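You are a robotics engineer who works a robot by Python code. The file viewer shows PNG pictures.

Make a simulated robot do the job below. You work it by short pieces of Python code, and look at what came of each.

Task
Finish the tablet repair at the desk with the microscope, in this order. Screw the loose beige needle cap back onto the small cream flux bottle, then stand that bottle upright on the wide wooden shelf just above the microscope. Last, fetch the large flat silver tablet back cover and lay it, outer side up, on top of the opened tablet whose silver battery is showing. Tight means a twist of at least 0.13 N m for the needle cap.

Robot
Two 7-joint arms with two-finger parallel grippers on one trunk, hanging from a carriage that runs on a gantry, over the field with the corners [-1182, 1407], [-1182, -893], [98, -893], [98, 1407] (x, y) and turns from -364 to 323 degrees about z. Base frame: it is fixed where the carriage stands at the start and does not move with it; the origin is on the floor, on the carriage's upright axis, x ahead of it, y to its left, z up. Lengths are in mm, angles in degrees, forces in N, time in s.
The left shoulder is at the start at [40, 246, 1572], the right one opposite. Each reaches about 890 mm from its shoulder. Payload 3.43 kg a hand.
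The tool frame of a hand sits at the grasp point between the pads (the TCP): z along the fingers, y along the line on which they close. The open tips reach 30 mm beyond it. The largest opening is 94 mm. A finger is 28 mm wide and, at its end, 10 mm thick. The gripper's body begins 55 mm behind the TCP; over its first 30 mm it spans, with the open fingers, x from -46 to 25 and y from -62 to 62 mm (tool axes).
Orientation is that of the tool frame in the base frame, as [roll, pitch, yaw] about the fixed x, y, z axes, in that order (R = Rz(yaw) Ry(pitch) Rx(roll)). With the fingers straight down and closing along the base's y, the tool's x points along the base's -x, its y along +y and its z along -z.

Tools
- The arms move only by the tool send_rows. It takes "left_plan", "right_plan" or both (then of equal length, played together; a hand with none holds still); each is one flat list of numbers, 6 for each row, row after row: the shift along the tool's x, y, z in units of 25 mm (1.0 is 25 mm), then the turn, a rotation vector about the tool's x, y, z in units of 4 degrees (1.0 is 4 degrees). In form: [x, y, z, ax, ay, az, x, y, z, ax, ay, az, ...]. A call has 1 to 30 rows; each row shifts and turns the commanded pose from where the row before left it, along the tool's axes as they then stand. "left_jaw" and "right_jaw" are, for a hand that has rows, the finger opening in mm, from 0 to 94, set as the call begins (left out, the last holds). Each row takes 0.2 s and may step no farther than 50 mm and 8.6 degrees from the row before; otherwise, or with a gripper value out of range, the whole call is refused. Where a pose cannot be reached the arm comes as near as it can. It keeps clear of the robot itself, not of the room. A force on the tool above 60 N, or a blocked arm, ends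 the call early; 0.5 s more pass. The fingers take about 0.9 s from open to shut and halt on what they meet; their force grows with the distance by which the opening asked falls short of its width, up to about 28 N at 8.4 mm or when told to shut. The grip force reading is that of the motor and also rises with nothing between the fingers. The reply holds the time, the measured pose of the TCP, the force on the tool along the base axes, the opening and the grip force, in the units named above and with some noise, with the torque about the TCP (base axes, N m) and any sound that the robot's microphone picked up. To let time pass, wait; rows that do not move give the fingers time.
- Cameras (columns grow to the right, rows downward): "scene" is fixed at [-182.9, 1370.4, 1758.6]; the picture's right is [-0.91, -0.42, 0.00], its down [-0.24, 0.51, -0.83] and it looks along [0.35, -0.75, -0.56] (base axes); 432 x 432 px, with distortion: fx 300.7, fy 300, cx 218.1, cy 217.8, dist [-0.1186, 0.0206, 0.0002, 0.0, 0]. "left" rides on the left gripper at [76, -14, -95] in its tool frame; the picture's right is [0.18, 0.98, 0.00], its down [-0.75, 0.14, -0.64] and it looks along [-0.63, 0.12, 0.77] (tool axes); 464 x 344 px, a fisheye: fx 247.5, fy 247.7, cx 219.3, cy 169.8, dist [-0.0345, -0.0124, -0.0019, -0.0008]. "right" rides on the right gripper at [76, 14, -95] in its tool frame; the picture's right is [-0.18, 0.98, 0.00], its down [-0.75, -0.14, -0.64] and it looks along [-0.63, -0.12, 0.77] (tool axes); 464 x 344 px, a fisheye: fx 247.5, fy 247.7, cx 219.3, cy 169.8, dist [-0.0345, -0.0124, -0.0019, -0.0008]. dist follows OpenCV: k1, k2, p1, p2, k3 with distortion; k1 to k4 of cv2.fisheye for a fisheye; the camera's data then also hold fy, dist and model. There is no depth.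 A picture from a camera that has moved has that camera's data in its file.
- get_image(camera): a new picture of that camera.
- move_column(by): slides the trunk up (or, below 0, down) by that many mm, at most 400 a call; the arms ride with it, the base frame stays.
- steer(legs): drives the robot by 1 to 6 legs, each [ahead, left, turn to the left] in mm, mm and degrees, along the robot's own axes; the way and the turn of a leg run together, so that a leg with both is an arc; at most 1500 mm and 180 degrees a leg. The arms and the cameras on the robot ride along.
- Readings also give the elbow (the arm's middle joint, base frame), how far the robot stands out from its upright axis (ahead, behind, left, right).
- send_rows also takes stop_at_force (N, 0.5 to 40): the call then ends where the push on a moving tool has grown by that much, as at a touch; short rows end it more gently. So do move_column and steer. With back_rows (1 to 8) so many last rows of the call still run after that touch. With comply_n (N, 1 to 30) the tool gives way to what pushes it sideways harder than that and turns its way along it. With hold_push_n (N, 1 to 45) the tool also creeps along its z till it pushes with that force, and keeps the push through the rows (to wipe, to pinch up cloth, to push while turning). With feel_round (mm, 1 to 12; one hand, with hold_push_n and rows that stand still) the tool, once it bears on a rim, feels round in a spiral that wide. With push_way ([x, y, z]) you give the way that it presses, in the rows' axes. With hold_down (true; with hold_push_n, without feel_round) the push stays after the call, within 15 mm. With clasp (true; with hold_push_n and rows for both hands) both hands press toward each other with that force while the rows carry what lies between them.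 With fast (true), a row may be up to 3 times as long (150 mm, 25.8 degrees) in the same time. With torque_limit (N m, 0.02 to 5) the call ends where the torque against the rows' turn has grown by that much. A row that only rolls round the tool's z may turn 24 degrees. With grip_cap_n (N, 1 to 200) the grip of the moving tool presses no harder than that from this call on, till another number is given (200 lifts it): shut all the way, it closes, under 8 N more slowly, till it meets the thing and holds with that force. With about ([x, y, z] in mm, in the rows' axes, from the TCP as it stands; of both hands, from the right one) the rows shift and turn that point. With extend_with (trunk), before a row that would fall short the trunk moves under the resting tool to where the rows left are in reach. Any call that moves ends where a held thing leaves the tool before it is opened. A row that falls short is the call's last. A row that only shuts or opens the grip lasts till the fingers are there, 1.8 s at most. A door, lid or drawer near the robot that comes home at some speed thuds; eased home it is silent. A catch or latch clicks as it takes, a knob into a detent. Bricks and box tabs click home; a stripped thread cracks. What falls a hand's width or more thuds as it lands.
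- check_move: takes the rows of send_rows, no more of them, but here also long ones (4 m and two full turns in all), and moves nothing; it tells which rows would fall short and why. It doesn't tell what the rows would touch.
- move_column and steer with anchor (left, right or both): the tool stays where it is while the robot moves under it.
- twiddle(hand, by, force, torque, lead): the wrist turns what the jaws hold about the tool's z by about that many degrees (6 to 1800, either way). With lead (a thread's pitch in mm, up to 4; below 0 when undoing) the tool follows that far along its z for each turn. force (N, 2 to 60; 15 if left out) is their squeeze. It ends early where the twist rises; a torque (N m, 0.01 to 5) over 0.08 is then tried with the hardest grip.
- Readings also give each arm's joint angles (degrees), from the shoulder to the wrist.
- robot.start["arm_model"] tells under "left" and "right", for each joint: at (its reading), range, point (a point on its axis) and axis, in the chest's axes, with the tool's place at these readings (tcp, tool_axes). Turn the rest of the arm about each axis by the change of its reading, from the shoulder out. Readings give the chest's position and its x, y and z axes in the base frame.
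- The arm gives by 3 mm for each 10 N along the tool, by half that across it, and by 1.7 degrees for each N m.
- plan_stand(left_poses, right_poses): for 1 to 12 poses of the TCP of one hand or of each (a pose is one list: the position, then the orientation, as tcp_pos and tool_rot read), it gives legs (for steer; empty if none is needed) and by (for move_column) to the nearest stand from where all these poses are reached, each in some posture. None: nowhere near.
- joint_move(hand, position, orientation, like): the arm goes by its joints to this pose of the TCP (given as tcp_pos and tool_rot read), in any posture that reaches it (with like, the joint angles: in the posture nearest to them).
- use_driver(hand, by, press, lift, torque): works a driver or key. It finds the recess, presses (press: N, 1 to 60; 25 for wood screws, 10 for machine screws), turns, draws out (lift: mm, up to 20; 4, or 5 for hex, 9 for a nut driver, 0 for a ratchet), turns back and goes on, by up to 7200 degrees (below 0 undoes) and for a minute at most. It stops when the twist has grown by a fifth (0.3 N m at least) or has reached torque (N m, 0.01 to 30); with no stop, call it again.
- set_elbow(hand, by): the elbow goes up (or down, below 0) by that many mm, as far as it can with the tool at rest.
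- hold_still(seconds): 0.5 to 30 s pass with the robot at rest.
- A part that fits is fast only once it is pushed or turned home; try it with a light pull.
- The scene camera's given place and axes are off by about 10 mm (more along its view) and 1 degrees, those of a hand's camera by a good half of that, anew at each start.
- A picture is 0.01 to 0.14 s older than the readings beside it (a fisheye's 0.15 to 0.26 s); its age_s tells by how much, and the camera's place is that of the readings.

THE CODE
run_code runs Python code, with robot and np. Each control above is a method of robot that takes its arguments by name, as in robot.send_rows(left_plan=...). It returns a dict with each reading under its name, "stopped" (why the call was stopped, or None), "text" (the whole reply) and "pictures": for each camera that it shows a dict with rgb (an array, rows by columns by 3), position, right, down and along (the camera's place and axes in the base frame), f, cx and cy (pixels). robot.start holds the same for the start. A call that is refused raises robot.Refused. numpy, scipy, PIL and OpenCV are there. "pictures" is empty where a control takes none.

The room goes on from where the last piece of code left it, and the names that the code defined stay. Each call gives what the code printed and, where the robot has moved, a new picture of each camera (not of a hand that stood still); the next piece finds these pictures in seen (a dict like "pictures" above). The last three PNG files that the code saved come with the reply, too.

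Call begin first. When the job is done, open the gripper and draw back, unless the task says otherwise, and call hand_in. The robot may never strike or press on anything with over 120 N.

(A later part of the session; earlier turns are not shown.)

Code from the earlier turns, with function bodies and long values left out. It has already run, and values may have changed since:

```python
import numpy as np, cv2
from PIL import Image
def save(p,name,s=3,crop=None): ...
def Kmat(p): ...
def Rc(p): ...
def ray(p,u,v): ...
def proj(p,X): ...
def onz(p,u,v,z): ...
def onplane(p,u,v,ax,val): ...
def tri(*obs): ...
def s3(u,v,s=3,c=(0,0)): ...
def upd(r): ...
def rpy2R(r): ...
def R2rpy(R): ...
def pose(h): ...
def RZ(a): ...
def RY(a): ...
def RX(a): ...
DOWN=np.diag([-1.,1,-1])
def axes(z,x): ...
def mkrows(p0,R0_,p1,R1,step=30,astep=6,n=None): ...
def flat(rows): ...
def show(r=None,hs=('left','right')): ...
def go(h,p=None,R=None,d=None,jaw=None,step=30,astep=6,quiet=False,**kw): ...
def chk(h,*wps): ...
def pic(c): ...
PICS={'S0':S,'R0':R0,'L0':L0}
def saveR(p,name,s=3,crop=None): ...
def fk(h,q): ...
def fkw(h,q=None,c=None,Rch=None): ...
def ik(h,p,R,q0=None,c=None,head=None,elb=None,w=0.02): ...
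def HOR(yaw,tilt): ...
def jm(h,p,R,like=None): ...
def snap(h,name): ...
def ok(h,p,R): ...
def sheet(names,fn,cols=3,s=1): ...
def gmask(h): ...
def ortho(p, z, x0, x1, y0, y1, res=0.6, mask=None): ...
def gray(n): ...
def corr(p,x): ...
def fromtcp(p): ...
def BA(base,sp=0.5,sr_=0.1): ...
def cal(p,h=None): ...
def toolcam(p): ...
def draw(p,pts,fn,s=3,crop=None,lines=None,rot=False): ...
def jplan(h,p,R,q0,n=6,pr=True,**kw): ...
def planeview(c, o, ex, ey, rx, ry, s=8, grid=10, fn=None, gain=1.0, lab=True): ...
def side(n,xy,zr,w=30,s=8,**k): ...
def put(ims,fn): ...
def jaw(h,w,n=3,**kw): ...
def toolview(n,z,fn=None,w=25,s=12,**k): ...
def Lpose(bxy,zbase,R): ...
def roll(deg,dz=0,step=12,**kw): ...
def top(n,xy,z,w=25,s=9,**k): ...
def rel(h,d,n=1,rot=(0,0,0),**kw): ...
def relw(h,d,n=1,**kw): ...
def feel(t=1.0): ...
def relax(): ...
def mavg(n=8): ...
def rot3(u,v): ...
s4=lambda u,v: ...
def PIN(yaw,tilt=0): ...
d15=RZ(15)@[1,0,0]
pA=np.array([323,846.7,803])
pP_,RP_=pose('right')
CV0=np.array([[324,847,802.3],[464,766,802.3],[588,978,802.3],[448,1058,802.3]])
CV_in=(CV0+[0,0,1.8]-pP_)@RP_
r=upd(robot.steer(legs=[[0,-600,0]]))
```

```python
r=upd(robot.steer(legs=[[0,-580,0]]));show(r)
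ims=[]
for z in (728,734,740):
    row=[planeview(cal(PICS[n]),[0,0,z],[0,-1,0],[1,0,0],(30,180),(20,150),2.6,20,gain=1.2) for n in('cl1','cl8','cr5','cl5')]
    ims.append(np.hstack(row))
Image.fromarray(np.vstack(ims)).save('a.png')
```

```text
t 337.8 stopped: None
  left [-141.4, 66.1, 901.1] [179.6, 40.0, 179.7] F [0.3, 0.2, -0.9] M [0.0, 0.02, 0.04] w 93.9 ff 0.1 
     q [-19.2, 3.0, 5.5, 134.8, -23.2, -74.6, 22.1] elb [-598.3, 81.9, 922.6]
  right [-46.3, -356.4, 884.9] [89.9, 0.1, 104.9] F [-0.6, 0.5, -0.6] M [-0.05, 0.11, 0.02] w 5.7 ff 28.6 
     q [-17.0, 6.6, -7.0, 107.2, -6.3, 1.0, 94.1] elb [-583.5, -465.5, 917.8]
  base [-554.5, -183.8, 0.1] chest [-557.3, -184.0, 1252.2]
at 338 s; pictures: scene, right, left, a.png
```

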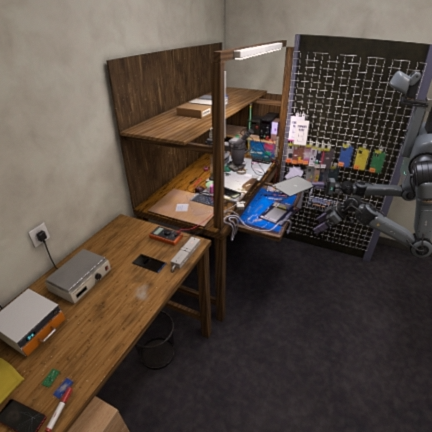

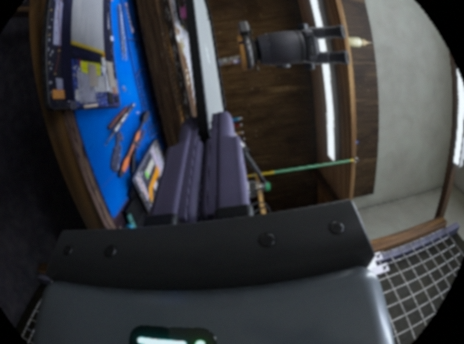

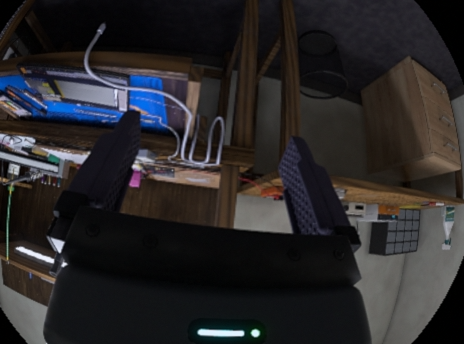

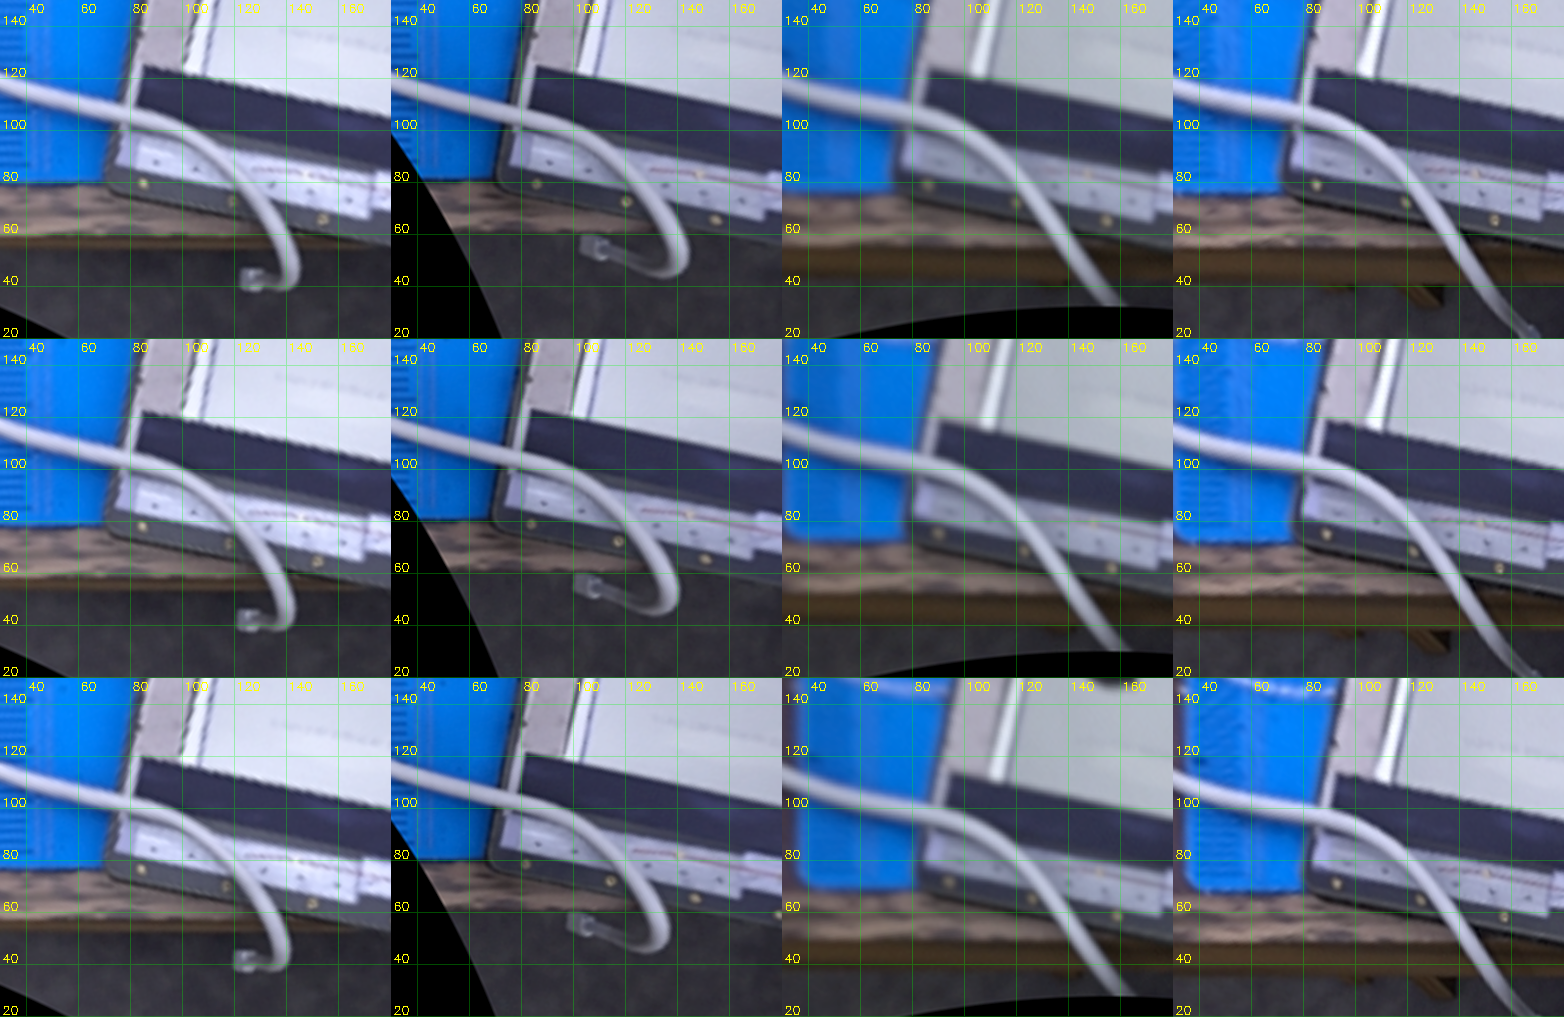

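```python
def px(n,X): return proj(cal(PICS[n]),X)
print('plug',tri((cal(PICS['cl1']),*px('cl1',[42,-127,728])),(cal(PICS['cl8']),*px('cl8',[55,-108,728])),(cal(PICS['cl7']),*px('cl7',[35,-161,728]))))
go('right',[-90,-430,860],step=15)
p=[-20,-70,770];R=RZ(-15)@RY(-45)@DOWN
if ok('left',p,R): go('left',p,R,step=20,stop_at_force=4)
snap('left','k0')
save(PICS['k0']['rgb'][::-1,::-1],'a.png',3)
```

```text
plug (array([  51. , -146.9,  640.7]), array([0.2, 0.6, 0.7]))
t 339.4 stopped: None
  right [-89.3, -430.7, 859.8] [89.9, 0.1, 104.9] F [0.2, 0.6, -0.9] M [-0.04, 0.09, -0.02] w 5.7 ff 27.8 
     q [-24.6, 12.9, 0.7, 107.7, -10.0, 9.4, 100.5] elb [-626.1, -506.5, 939.5]
  base [-554.5, -184.0, 0.1] chest [-557.3, -184.4, 1252.2]
t 348.9 stopped: None
  left [-19.9, -69.9, 769.9] [-179.8, 44.8, 165.5] F [0.1, -0.2, 0.2] M [0.0, 0.01, -0.01] w 93.9 ff 0.0 
     q [2.2, 12.6, -25.6, 96.2, -1.7, -49.0, 17.9] elb [-475.8, 119.8, 918.6]
  base [-554.5, -184.0, 0.1] chest [-557.4, -184.4, 1252.2]
at 349 s; pictures: scene, right, left, a.png
```

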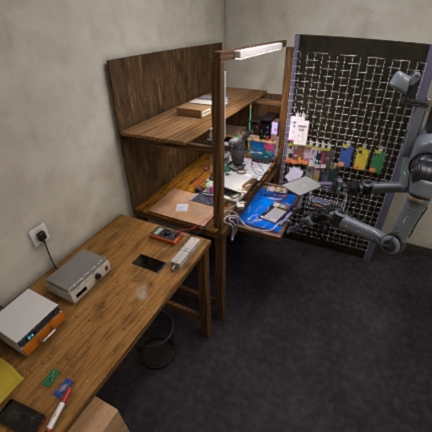

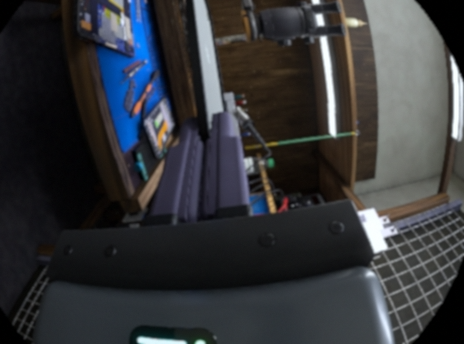

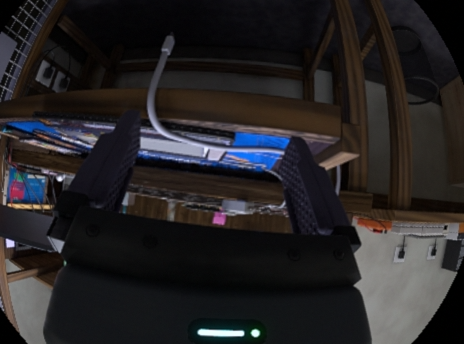

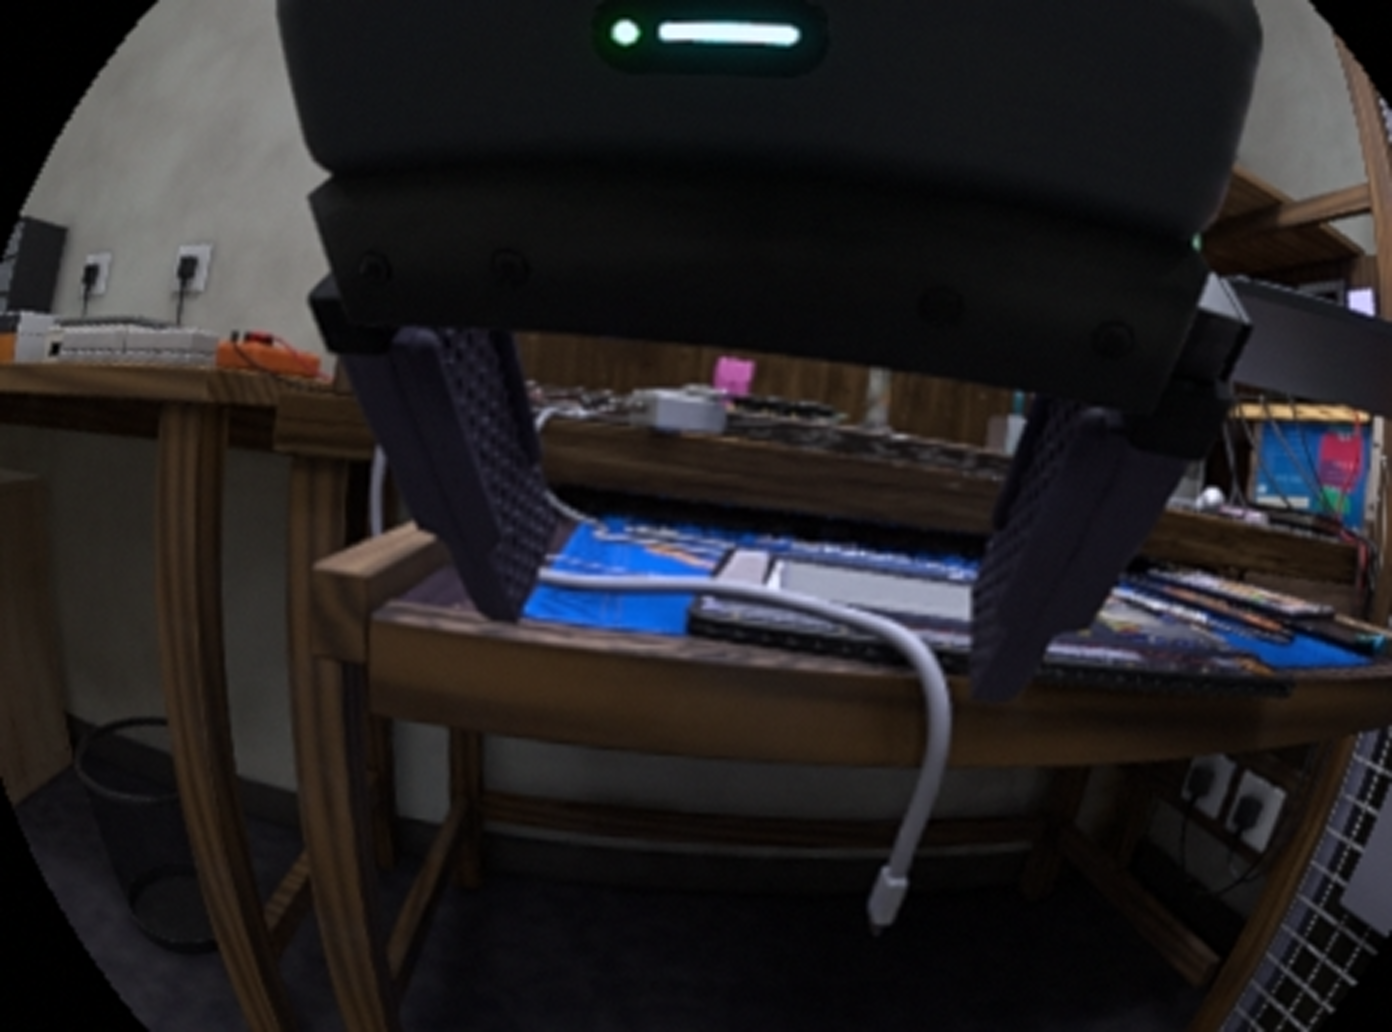

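```python
K0=cal(PICS['k0'])
print('plug',tri((K0,*rot3(884,905)),(cal(PICS['cl8']),*px('cl8',[55,-108,728]))))
print('stool',onz(cal(PICS['r20']),421,240,450))
for u,v in[(905,850),(925,790),(938,720),(920,655)]: print(onplane(K0,*rot3(u,v),1,-146))
print('board low',onplane(K0,*rot3(900,763),0,57))
RK=HOR(-15,20)
pk=np.array([47,-146,668])-RK[:,2]*21
if ok('left',pk-RK[:,2]*50,RK): go('left',pk-RK[:,2]*50,RK,jaw=36,step=20)
snap('left','k1')
draw(cal(PICS['k1']),[[47,-146,668]],'a.png',3,rot=True);
```

```text
plug (array([  51.5, -147.8,  636. ]), array([1.2, 1.2]))
stool [-1366.3  -793.6   450. ]
[  46.  -146.   662.7]
[  42.9 -146.   686.9]
[  45.4 -146.   709.8]
[  69.1 -146.   723.4]
board low [  57.  -141.7  689.8]
t 350.9 stopped: None
  left [-17.2, -126.5, 692.2] [179.2, 70.4, 164.1] F [0.3, 0.7, 0.3] M [0.0, 0.01, 0.02] w 64.0 ff 0.1 
     q [3.2, 5.5, -36.5, 68.9, 17.6, -1.1, 13.1] elb [-471.6, 75.1, 915.8]
  base [-554.5, -184.0, 0.1] chest [-557.3, -184.1, 1252.3]
at 352 s; pictures: scene, left, a.png
```

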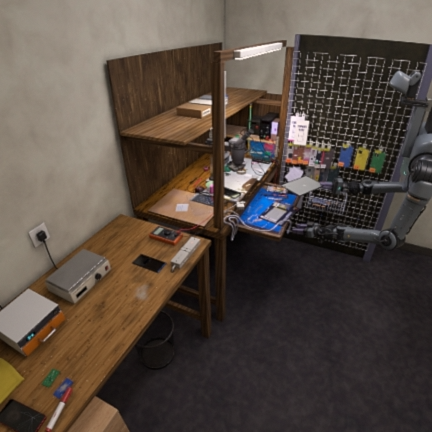

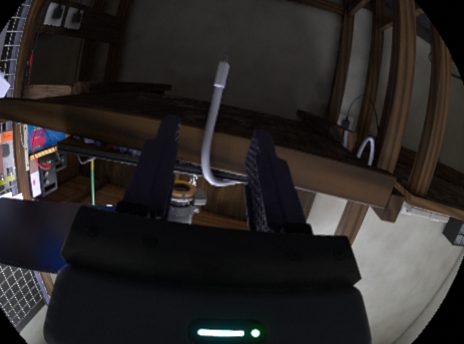

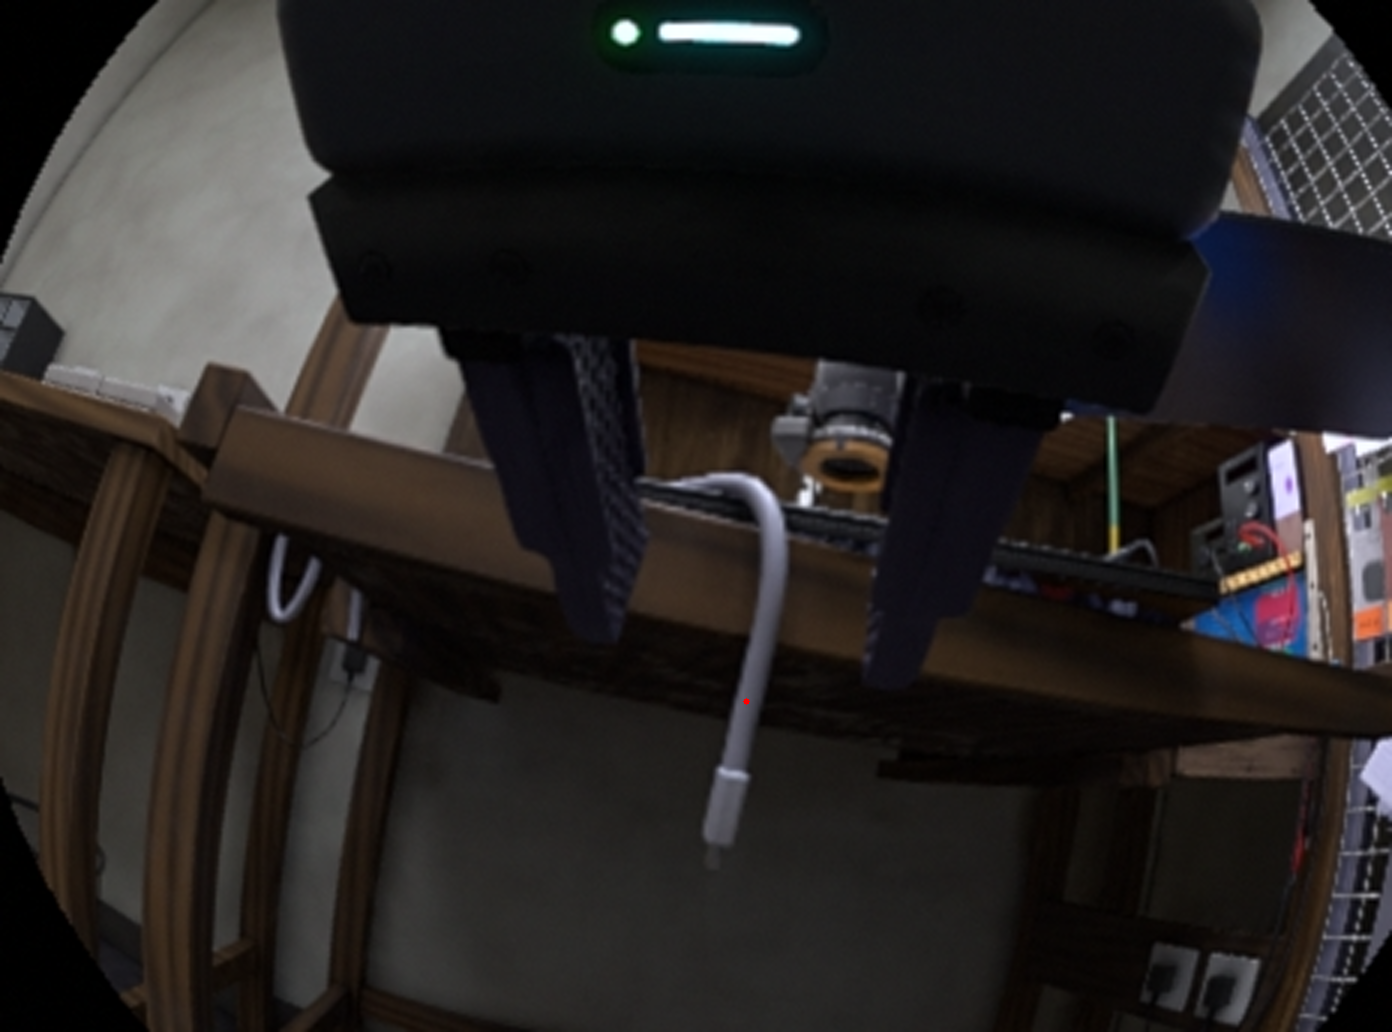

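```python
pk=np.array([47.5,-146,661])-RK[:,2]*23
go('left',pk-RK[:,2]*25,RK,jaw=30,step=10,quiet=True)
go('left',pk,RK,step=4,stop_at_force=2.5)
jaw('left',0,14,grip_cap_n=2)
snap('left','k2');show(None,('left',))
save(PICS['k2']['rgb'][::-1,::-1],'a.png',3)
```

```text
t 354.7 stopped: None
  left [26.4, -141.7, 667.7] [179.1, 69.9, 164.5] F [0.3, -0.7, 0.1] M [0.02, 0.01, 0.0] w 30.2 ff 0.0 
     q [12.5, -0.9, -35.0, 51.0, 16.3, 4.8, 14.4] elb [-421.8, 37.4, 928.5]
  base [-554.5, -184.0, 0.1] chest [-557.4, -184.4, 1252.3]
t 359.3 stopped: None
  left [26.6, -141.2, 667.5] [179.4, 69.9, 164.7] F [-0.7, 0.1, 0.3] M [0.02, 0.0, 0.0] w 6.4 ff 13.9 
     q [12.5, -0.8, -35.0, 50.9, 16.1, 5.0, 14.5] elb [-421.8, 37.4, 928.5]
  base [-554.5, -184.0, 0.1] chest [-557.4, -184.4, 1252.3]
  left [26.6, -141.2, 667.5] [179.4, 69.9, 164.7] F [-0.2, -0.1, 0.1] M [0.04, -0.02, 0.0] w 6.4 ff 13.5 
     q [12.5, -0.8, -35.0, 50.9, 16.1, 5.0, 14.5] elb [-421.8, 37.4, 928.5]
  base [-554.5, -184.0, 0.1] chest [-557.4, -184.4, 1252.3]
at 360 s; pictures: scene, left, a.png
```

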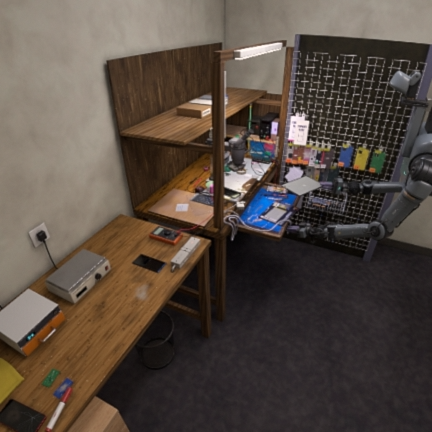

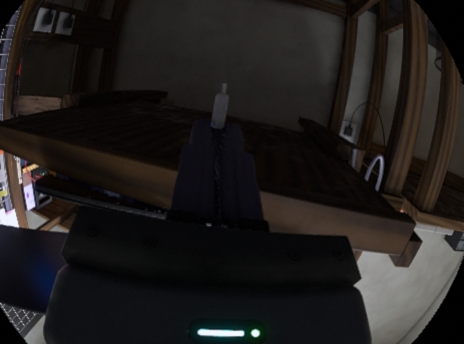

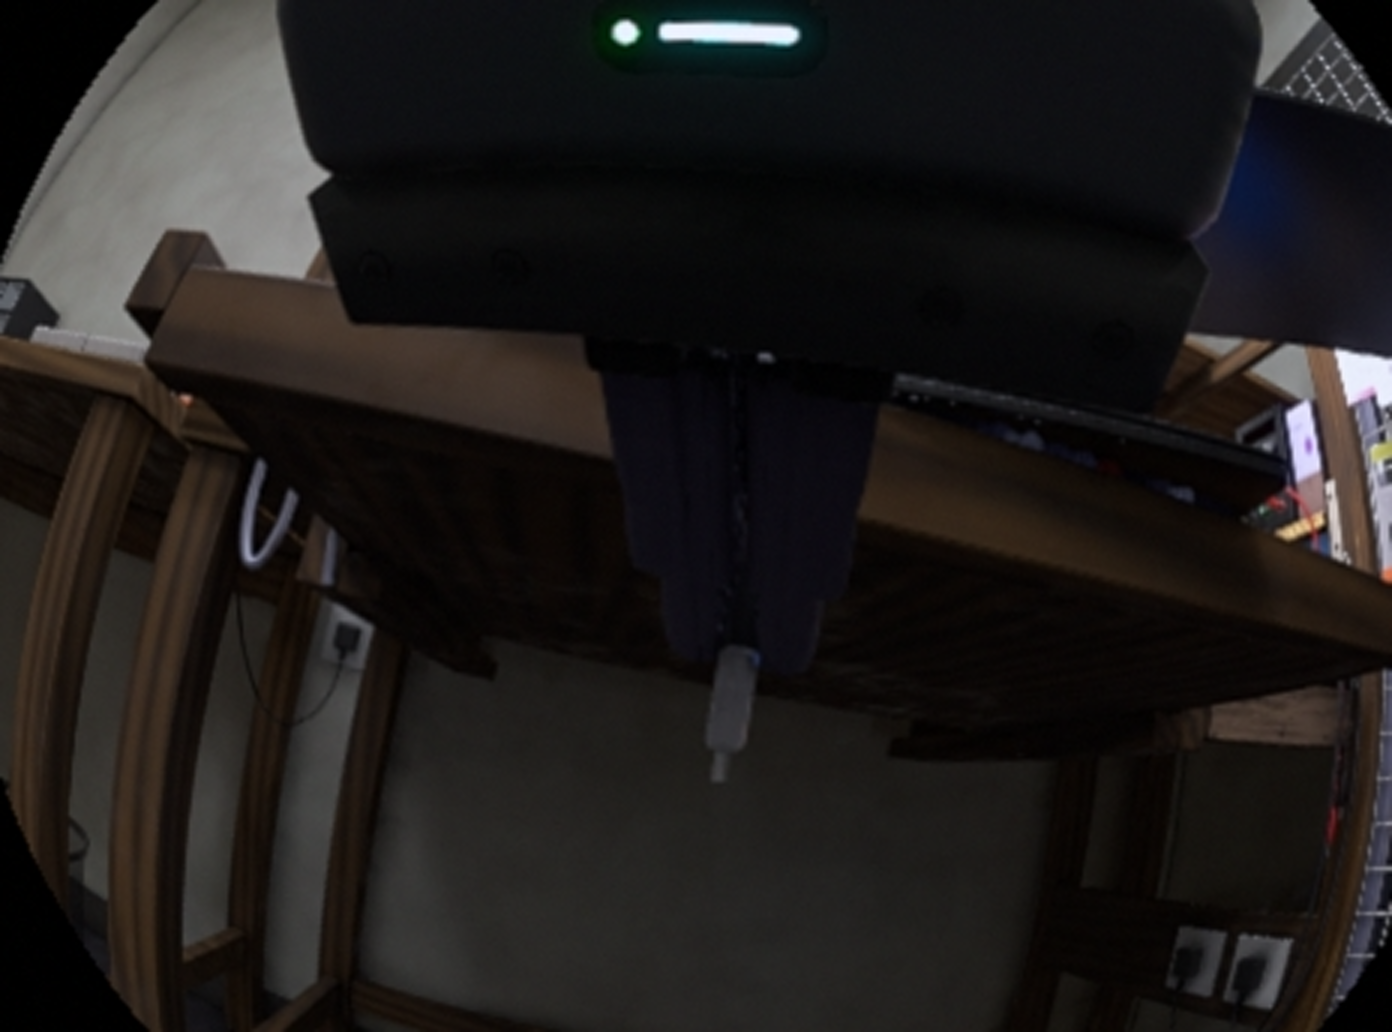

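```python
feel()
r=go('left',d=[0,4,0],step=0.5,stop_at_force=2)
feel();snap('left','k3')
save(np.hstack([PICS[n]['rgb'][50:240,100:360][::-1,::-1] for n in('k2','k3')]),'a.png',3)
```

```text
R F [0.3, 0.2, -0.9] M [-0.03, 0.1, 0.03] | L F [0.0, 0.5, 0.0] M [0.02, 0.0, 0.01] z [-90.1, -432.4, 860.7] [26.6, -141.2, 667.5]
t 362.6 stopped: None
  left [27.0, -136.8, 669.4] [179.3, 69.9, 164.7] F [-0.5, -0.7, 0.2] M [-0.04, 0.03, 0.03] w 6.4 ff 13.7 
     q [12.3, -0.2, -34.8, 51.6, 15.8, 4.8, 14.6] elb [-416.4, 41.4, 927.3]
  base [-554.5, -184.0, 0.1] chest [-557.4, -184.3, 1252.3]
R F [-0.3, 0.2, -0.3] M [-0.06, 0.12, 0.02] | L F [0.5, 0.0, 0.0] M [-0.02, 0.02, 0.02] z [-90.1, -432.4, 860.7] [28.1, -136.0, 668.7]
at 364 s; pictures: scene, left, a.png
```

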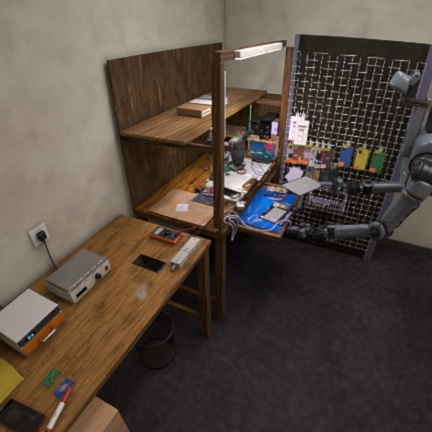

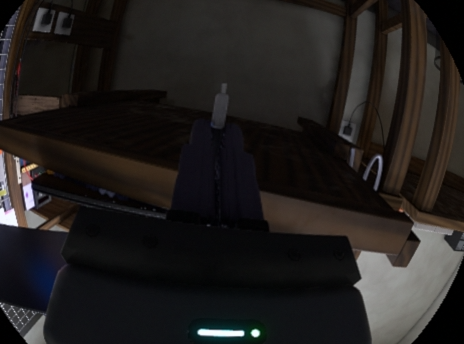

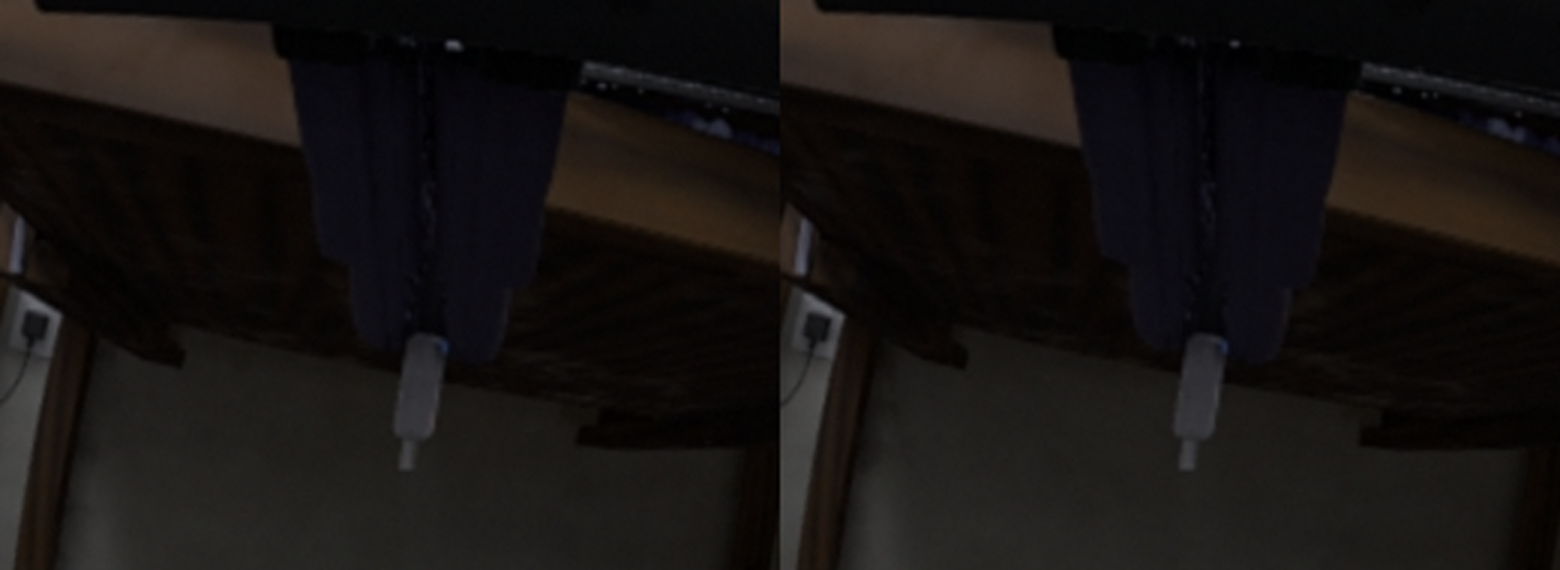

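```python
ims=[]
for z in (735,755):
    row=[planeview(cal(PICS[n]),[0,0,z],[0,-1,0],[1,0,0],(-140,160),(20,420),1.7,20,gain=1.2) for n in('cl1','cl8','cr5')]
    ims.append(np.hstack(row))
Image.fromarray(np.vstack(ims)).save('a.png')
```

```text
at 364 s; pictures: a.png
```

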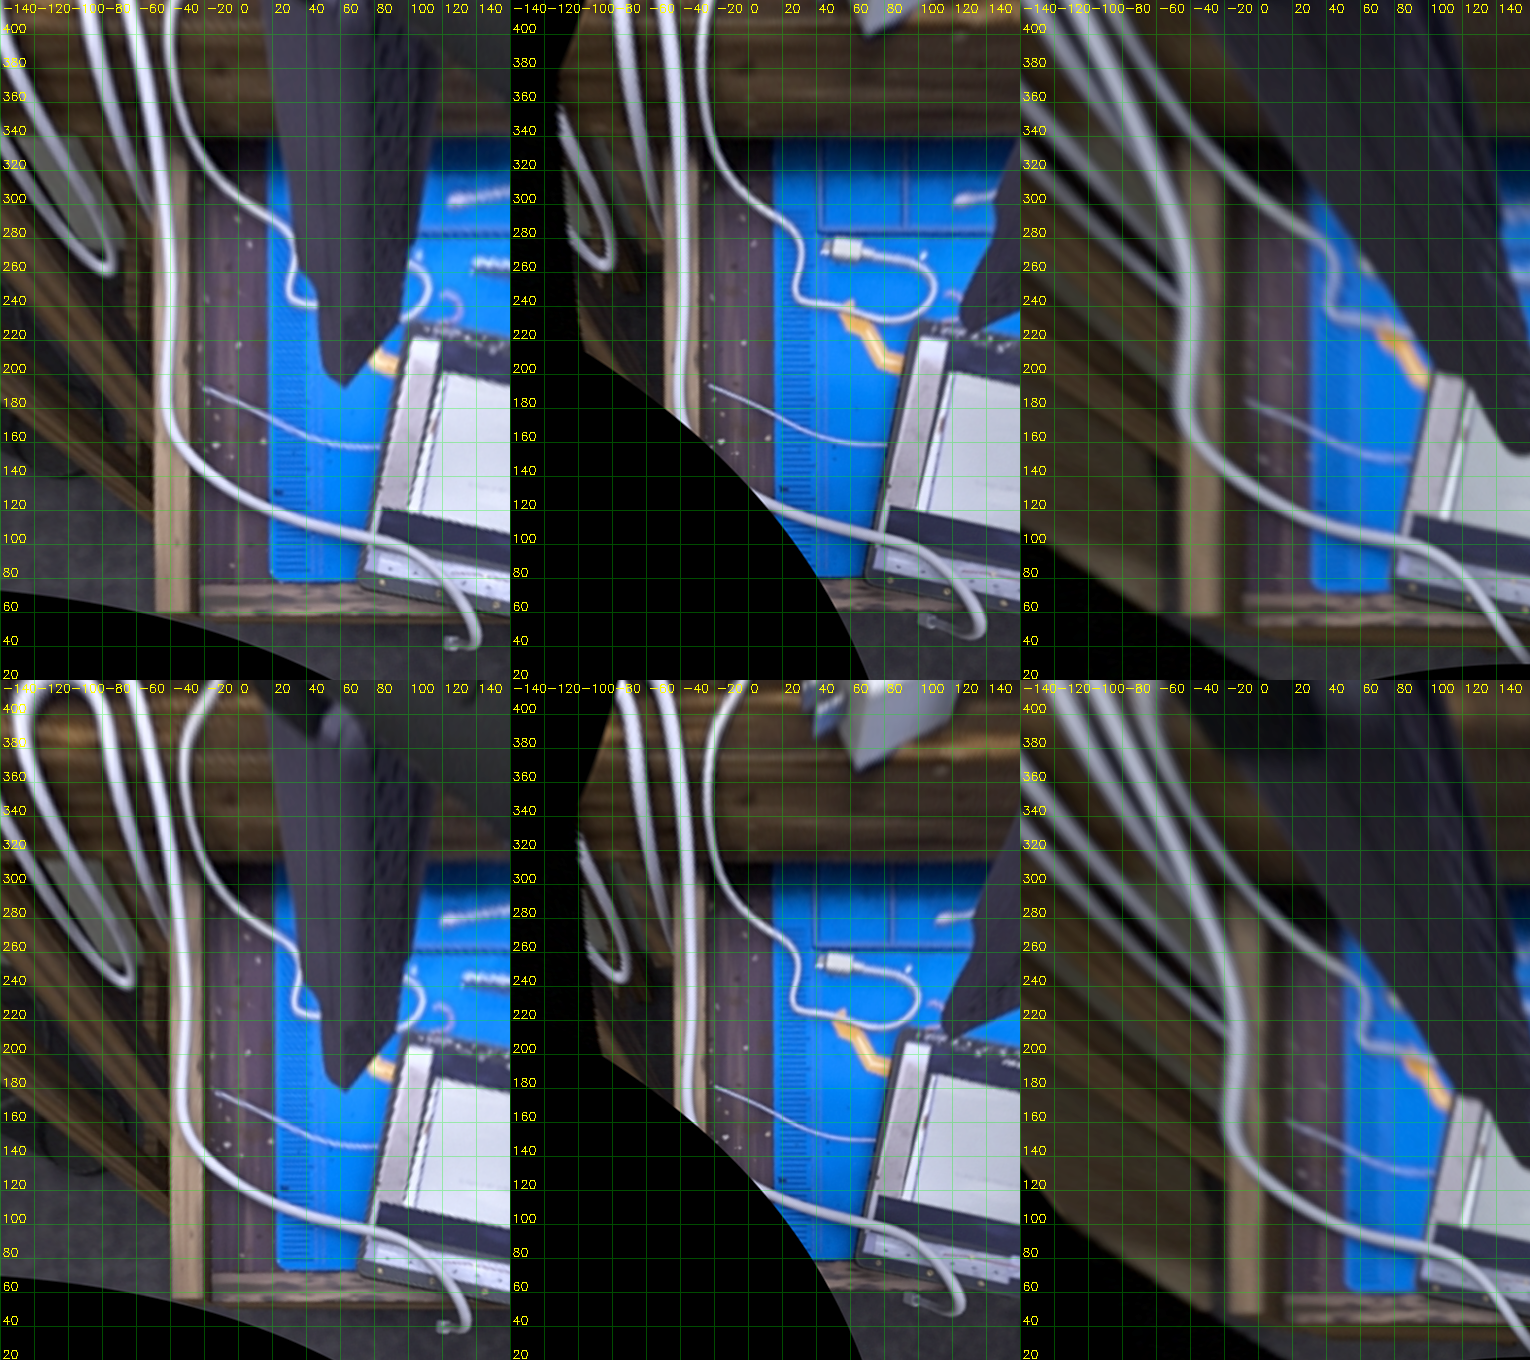

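```python
def cab(x,R=RK,**k): return go('left',np.array(x,float)-R[:,2]*23,R,step=8,stop_at_force=2.5,**k)
for x in([18,-132,695],[-8,-105,728],[-38,-52,735]):
    r=cab(x)
    if r['stopped']: break
snap('left','k4');snap('right','k4r');sc=pic('scene')
save(PICS['k4']['rgb'][::-1,::-1],'a.png',3);save(sc,'b.png',10,(210,170,330,250))
```

```text
t 366.5 stopped: None
  left [-2.6, -125.5, 702.7] [-179.6, 70.1, 165.1] F [1.3, 0.4, -0.5] M [0.03, 0.0, 0.02] w 6.4 ff 14.1 
     q [4.5, 5.4, -35.3, 69.4, 16.0, -3.1, 13.1] elb [-463.5, 73.9, 915.0]
  base [-554.5, -184.0, 0.1] chest [-557.3, -184.4, 1252.3]
t 369.0 stopped: None
  left [-28.9, -102.1, 734.1] [-179.7, 69.8, 165.5] F [1.2, -0.7, -0.2] M [0.01, 0.02, 0.03] w 6.4 ff 13.2 
     q [-1.8, 10.9, -34.3, 83.4, 16.2, -9.1, 12.4] elb [-500.7, 106.9, 916.5]
  base [-554.5, -184.0, 0.1] chest [-557.4, -184.4, 1252.3]
t 372.0 stopped: None
  left [-59.9, -44.9, 743.6] [-179.9, 69.7, 165.1] F [0.3, -0.7, -0.7] M [-0.01, -0.01, -0.01] w 6.4 ff 13.9 
     q [-7.6, 20.0, -32.2, 92.2, 14.3, -9.4, 16.9] elb [-532.7, 158.1, 929.8]
  base [-554.5, -184.0, 0.1] chest [-557.4, -184.3, 1252.3]
at 373 s; pictures: scene, left, a.png, b.png
```

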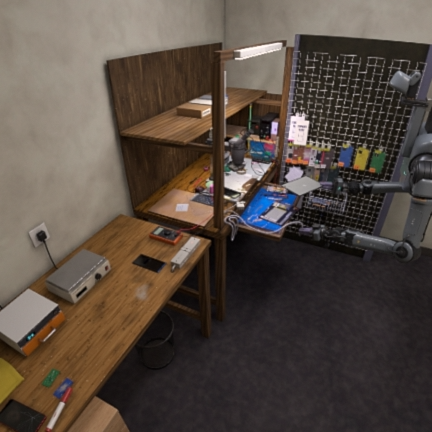

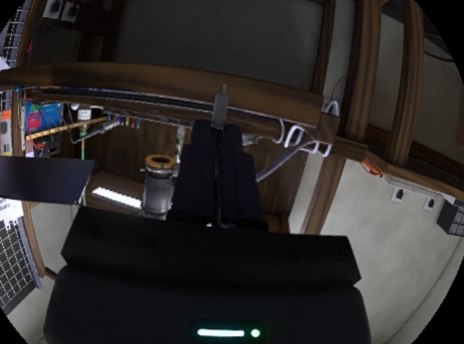

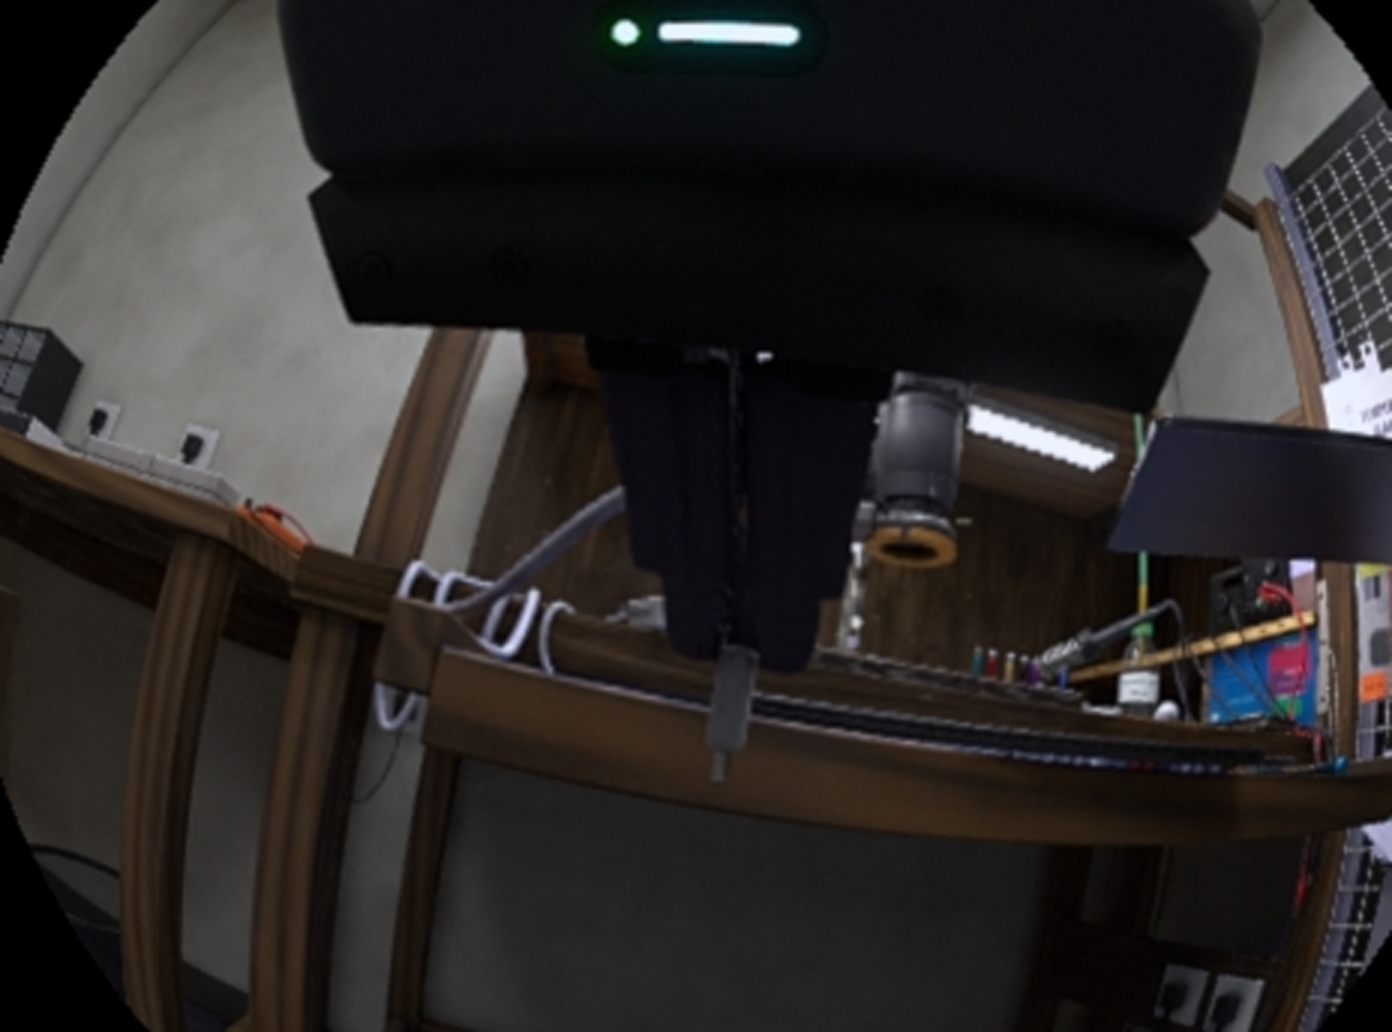

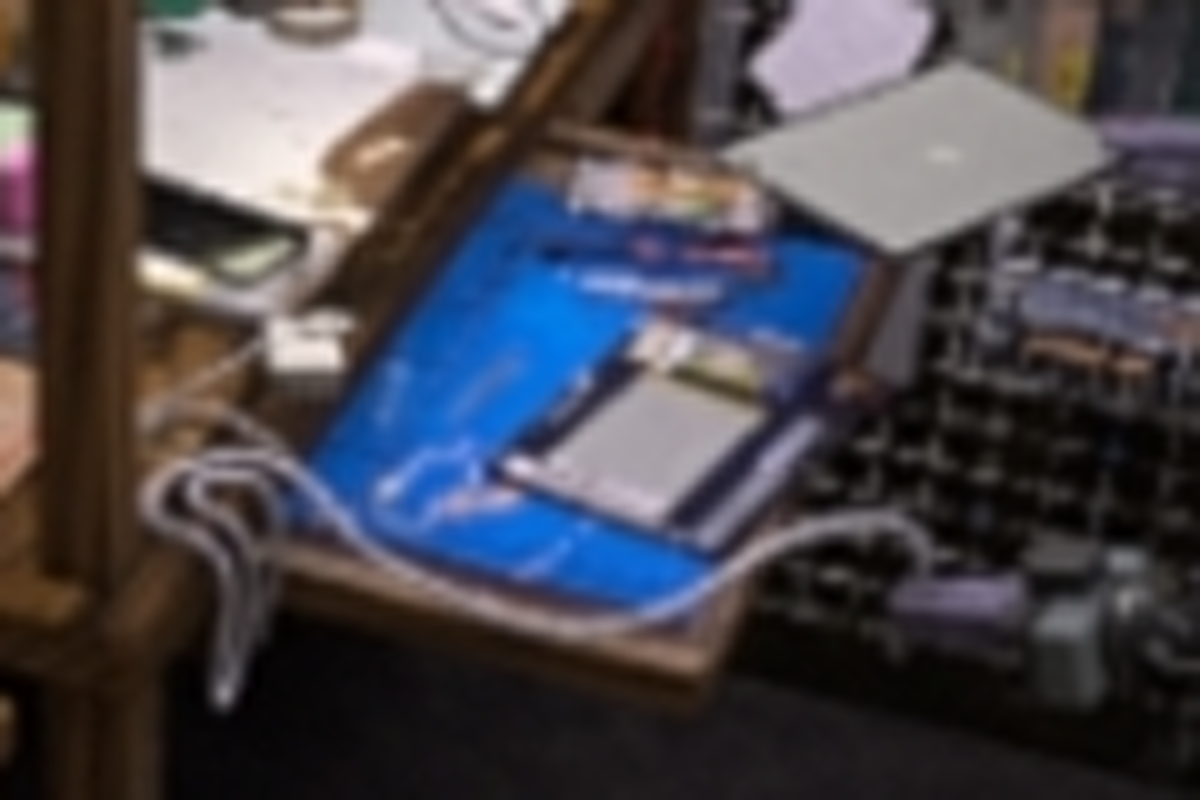

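```python
TB=np.array([[29,-306],[190,-337],[236,-101],[76,-70.]]);TBc=TB.mean(0)
RPl=PIN(34.3);cc=CV_in.mean(0);print(CV_in,cc)
diag=(TBc-TB[0]);diag/=np.linalg.norm(diag);print(np.degrees(np.arctan2(diag[1],diag[0])))
pAl=np.r_[TBc,731.3]-RPl@cc;pOff=pAl-np.r_[diag*33,0];print(pAl,pOff,(pOff+CV_in@RPl.T))
if ok('right',pOff+[0,0,100],RPl):
    go('right',pOff+[0,0,100],RPl,step=15,astep=3)
    go('right',pOff+[0,0,30],RPl,step=10,stop_at_force=2.5)
snap('right','m0');snap('left','m0l')
def outline(n,polys,fn,s=3,crop=None,rot=True):
    Ls=[np.vstack([np.linspace(P[i],P[(i+1)%len(P)],20) for i in range(len(P))]) for P in polys]
    return draw(cal(PICS[n]),None,fn,s,crop,Ls,rot)
p_,R_=pose('right');CV=p_+CV_in@R_.T;TB3=np.c_[TB,[728.4]*4]
outline('m0',[CV+[0,0,2.8],CV-[0,0,2.8],TB3],'a.png',5,(120,0,330,200));outline('m0l',[CV-[0,0,2.8],TB3],'b.png',5,(0,60,260,220));
```

```text
[[   0.3   -0.2   -1.4]
 [-114.4   -0.2  112.7]
 [  58.     0.4  287.6]
 [ 171.7    0.4  173.3]] [ 28.9   0.1 143.1]
44.65275710291423
[  30.8 -308.   731.2] [   7.4 -331.2  731.2] [[   6.1 -331.7  731. ]
 [ 164.9 -362.2  731. ]
 [ 212.3 -121.2  731.6]
 [  53.8  -91.7  731.6]]
t 375.5 stopped: None
  right [8.6, -330.1, 831.2] [90.0, 0.0, 124.3] F [-0.1, 0.0, -0.4] M [-0.07, 0.13, -0.01] w 5.7 ff 28.4 
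     q [0.0, 14.9, -11.0, 83.9, -22.8, 13.9, 100.0] elb [-486.4, -512.7, 920.8]
  base [-554.5, -184.0, 0.1] chest [-557.3, -184.3, 1252.3]
t 378.6 stopped: None
  right [6.4, -332.5, 760.4] [90.0, 0.0, 124.3] F [-0.5, 0.3, -1.0] M [-0.09, 0.11, 0.01] w 5.7 ff 28.1 
     q [4.1, 13.3, -13.8, 67.5, -22.6, 25.0, 94.8] elb [-463.3, -500.9, 921.5]
  base [-554.5, -184.0, 0.1] chest [-557.3, -184.4, 1252.3]
at 380 s; pictures: scene, right, a.png, b.png
```

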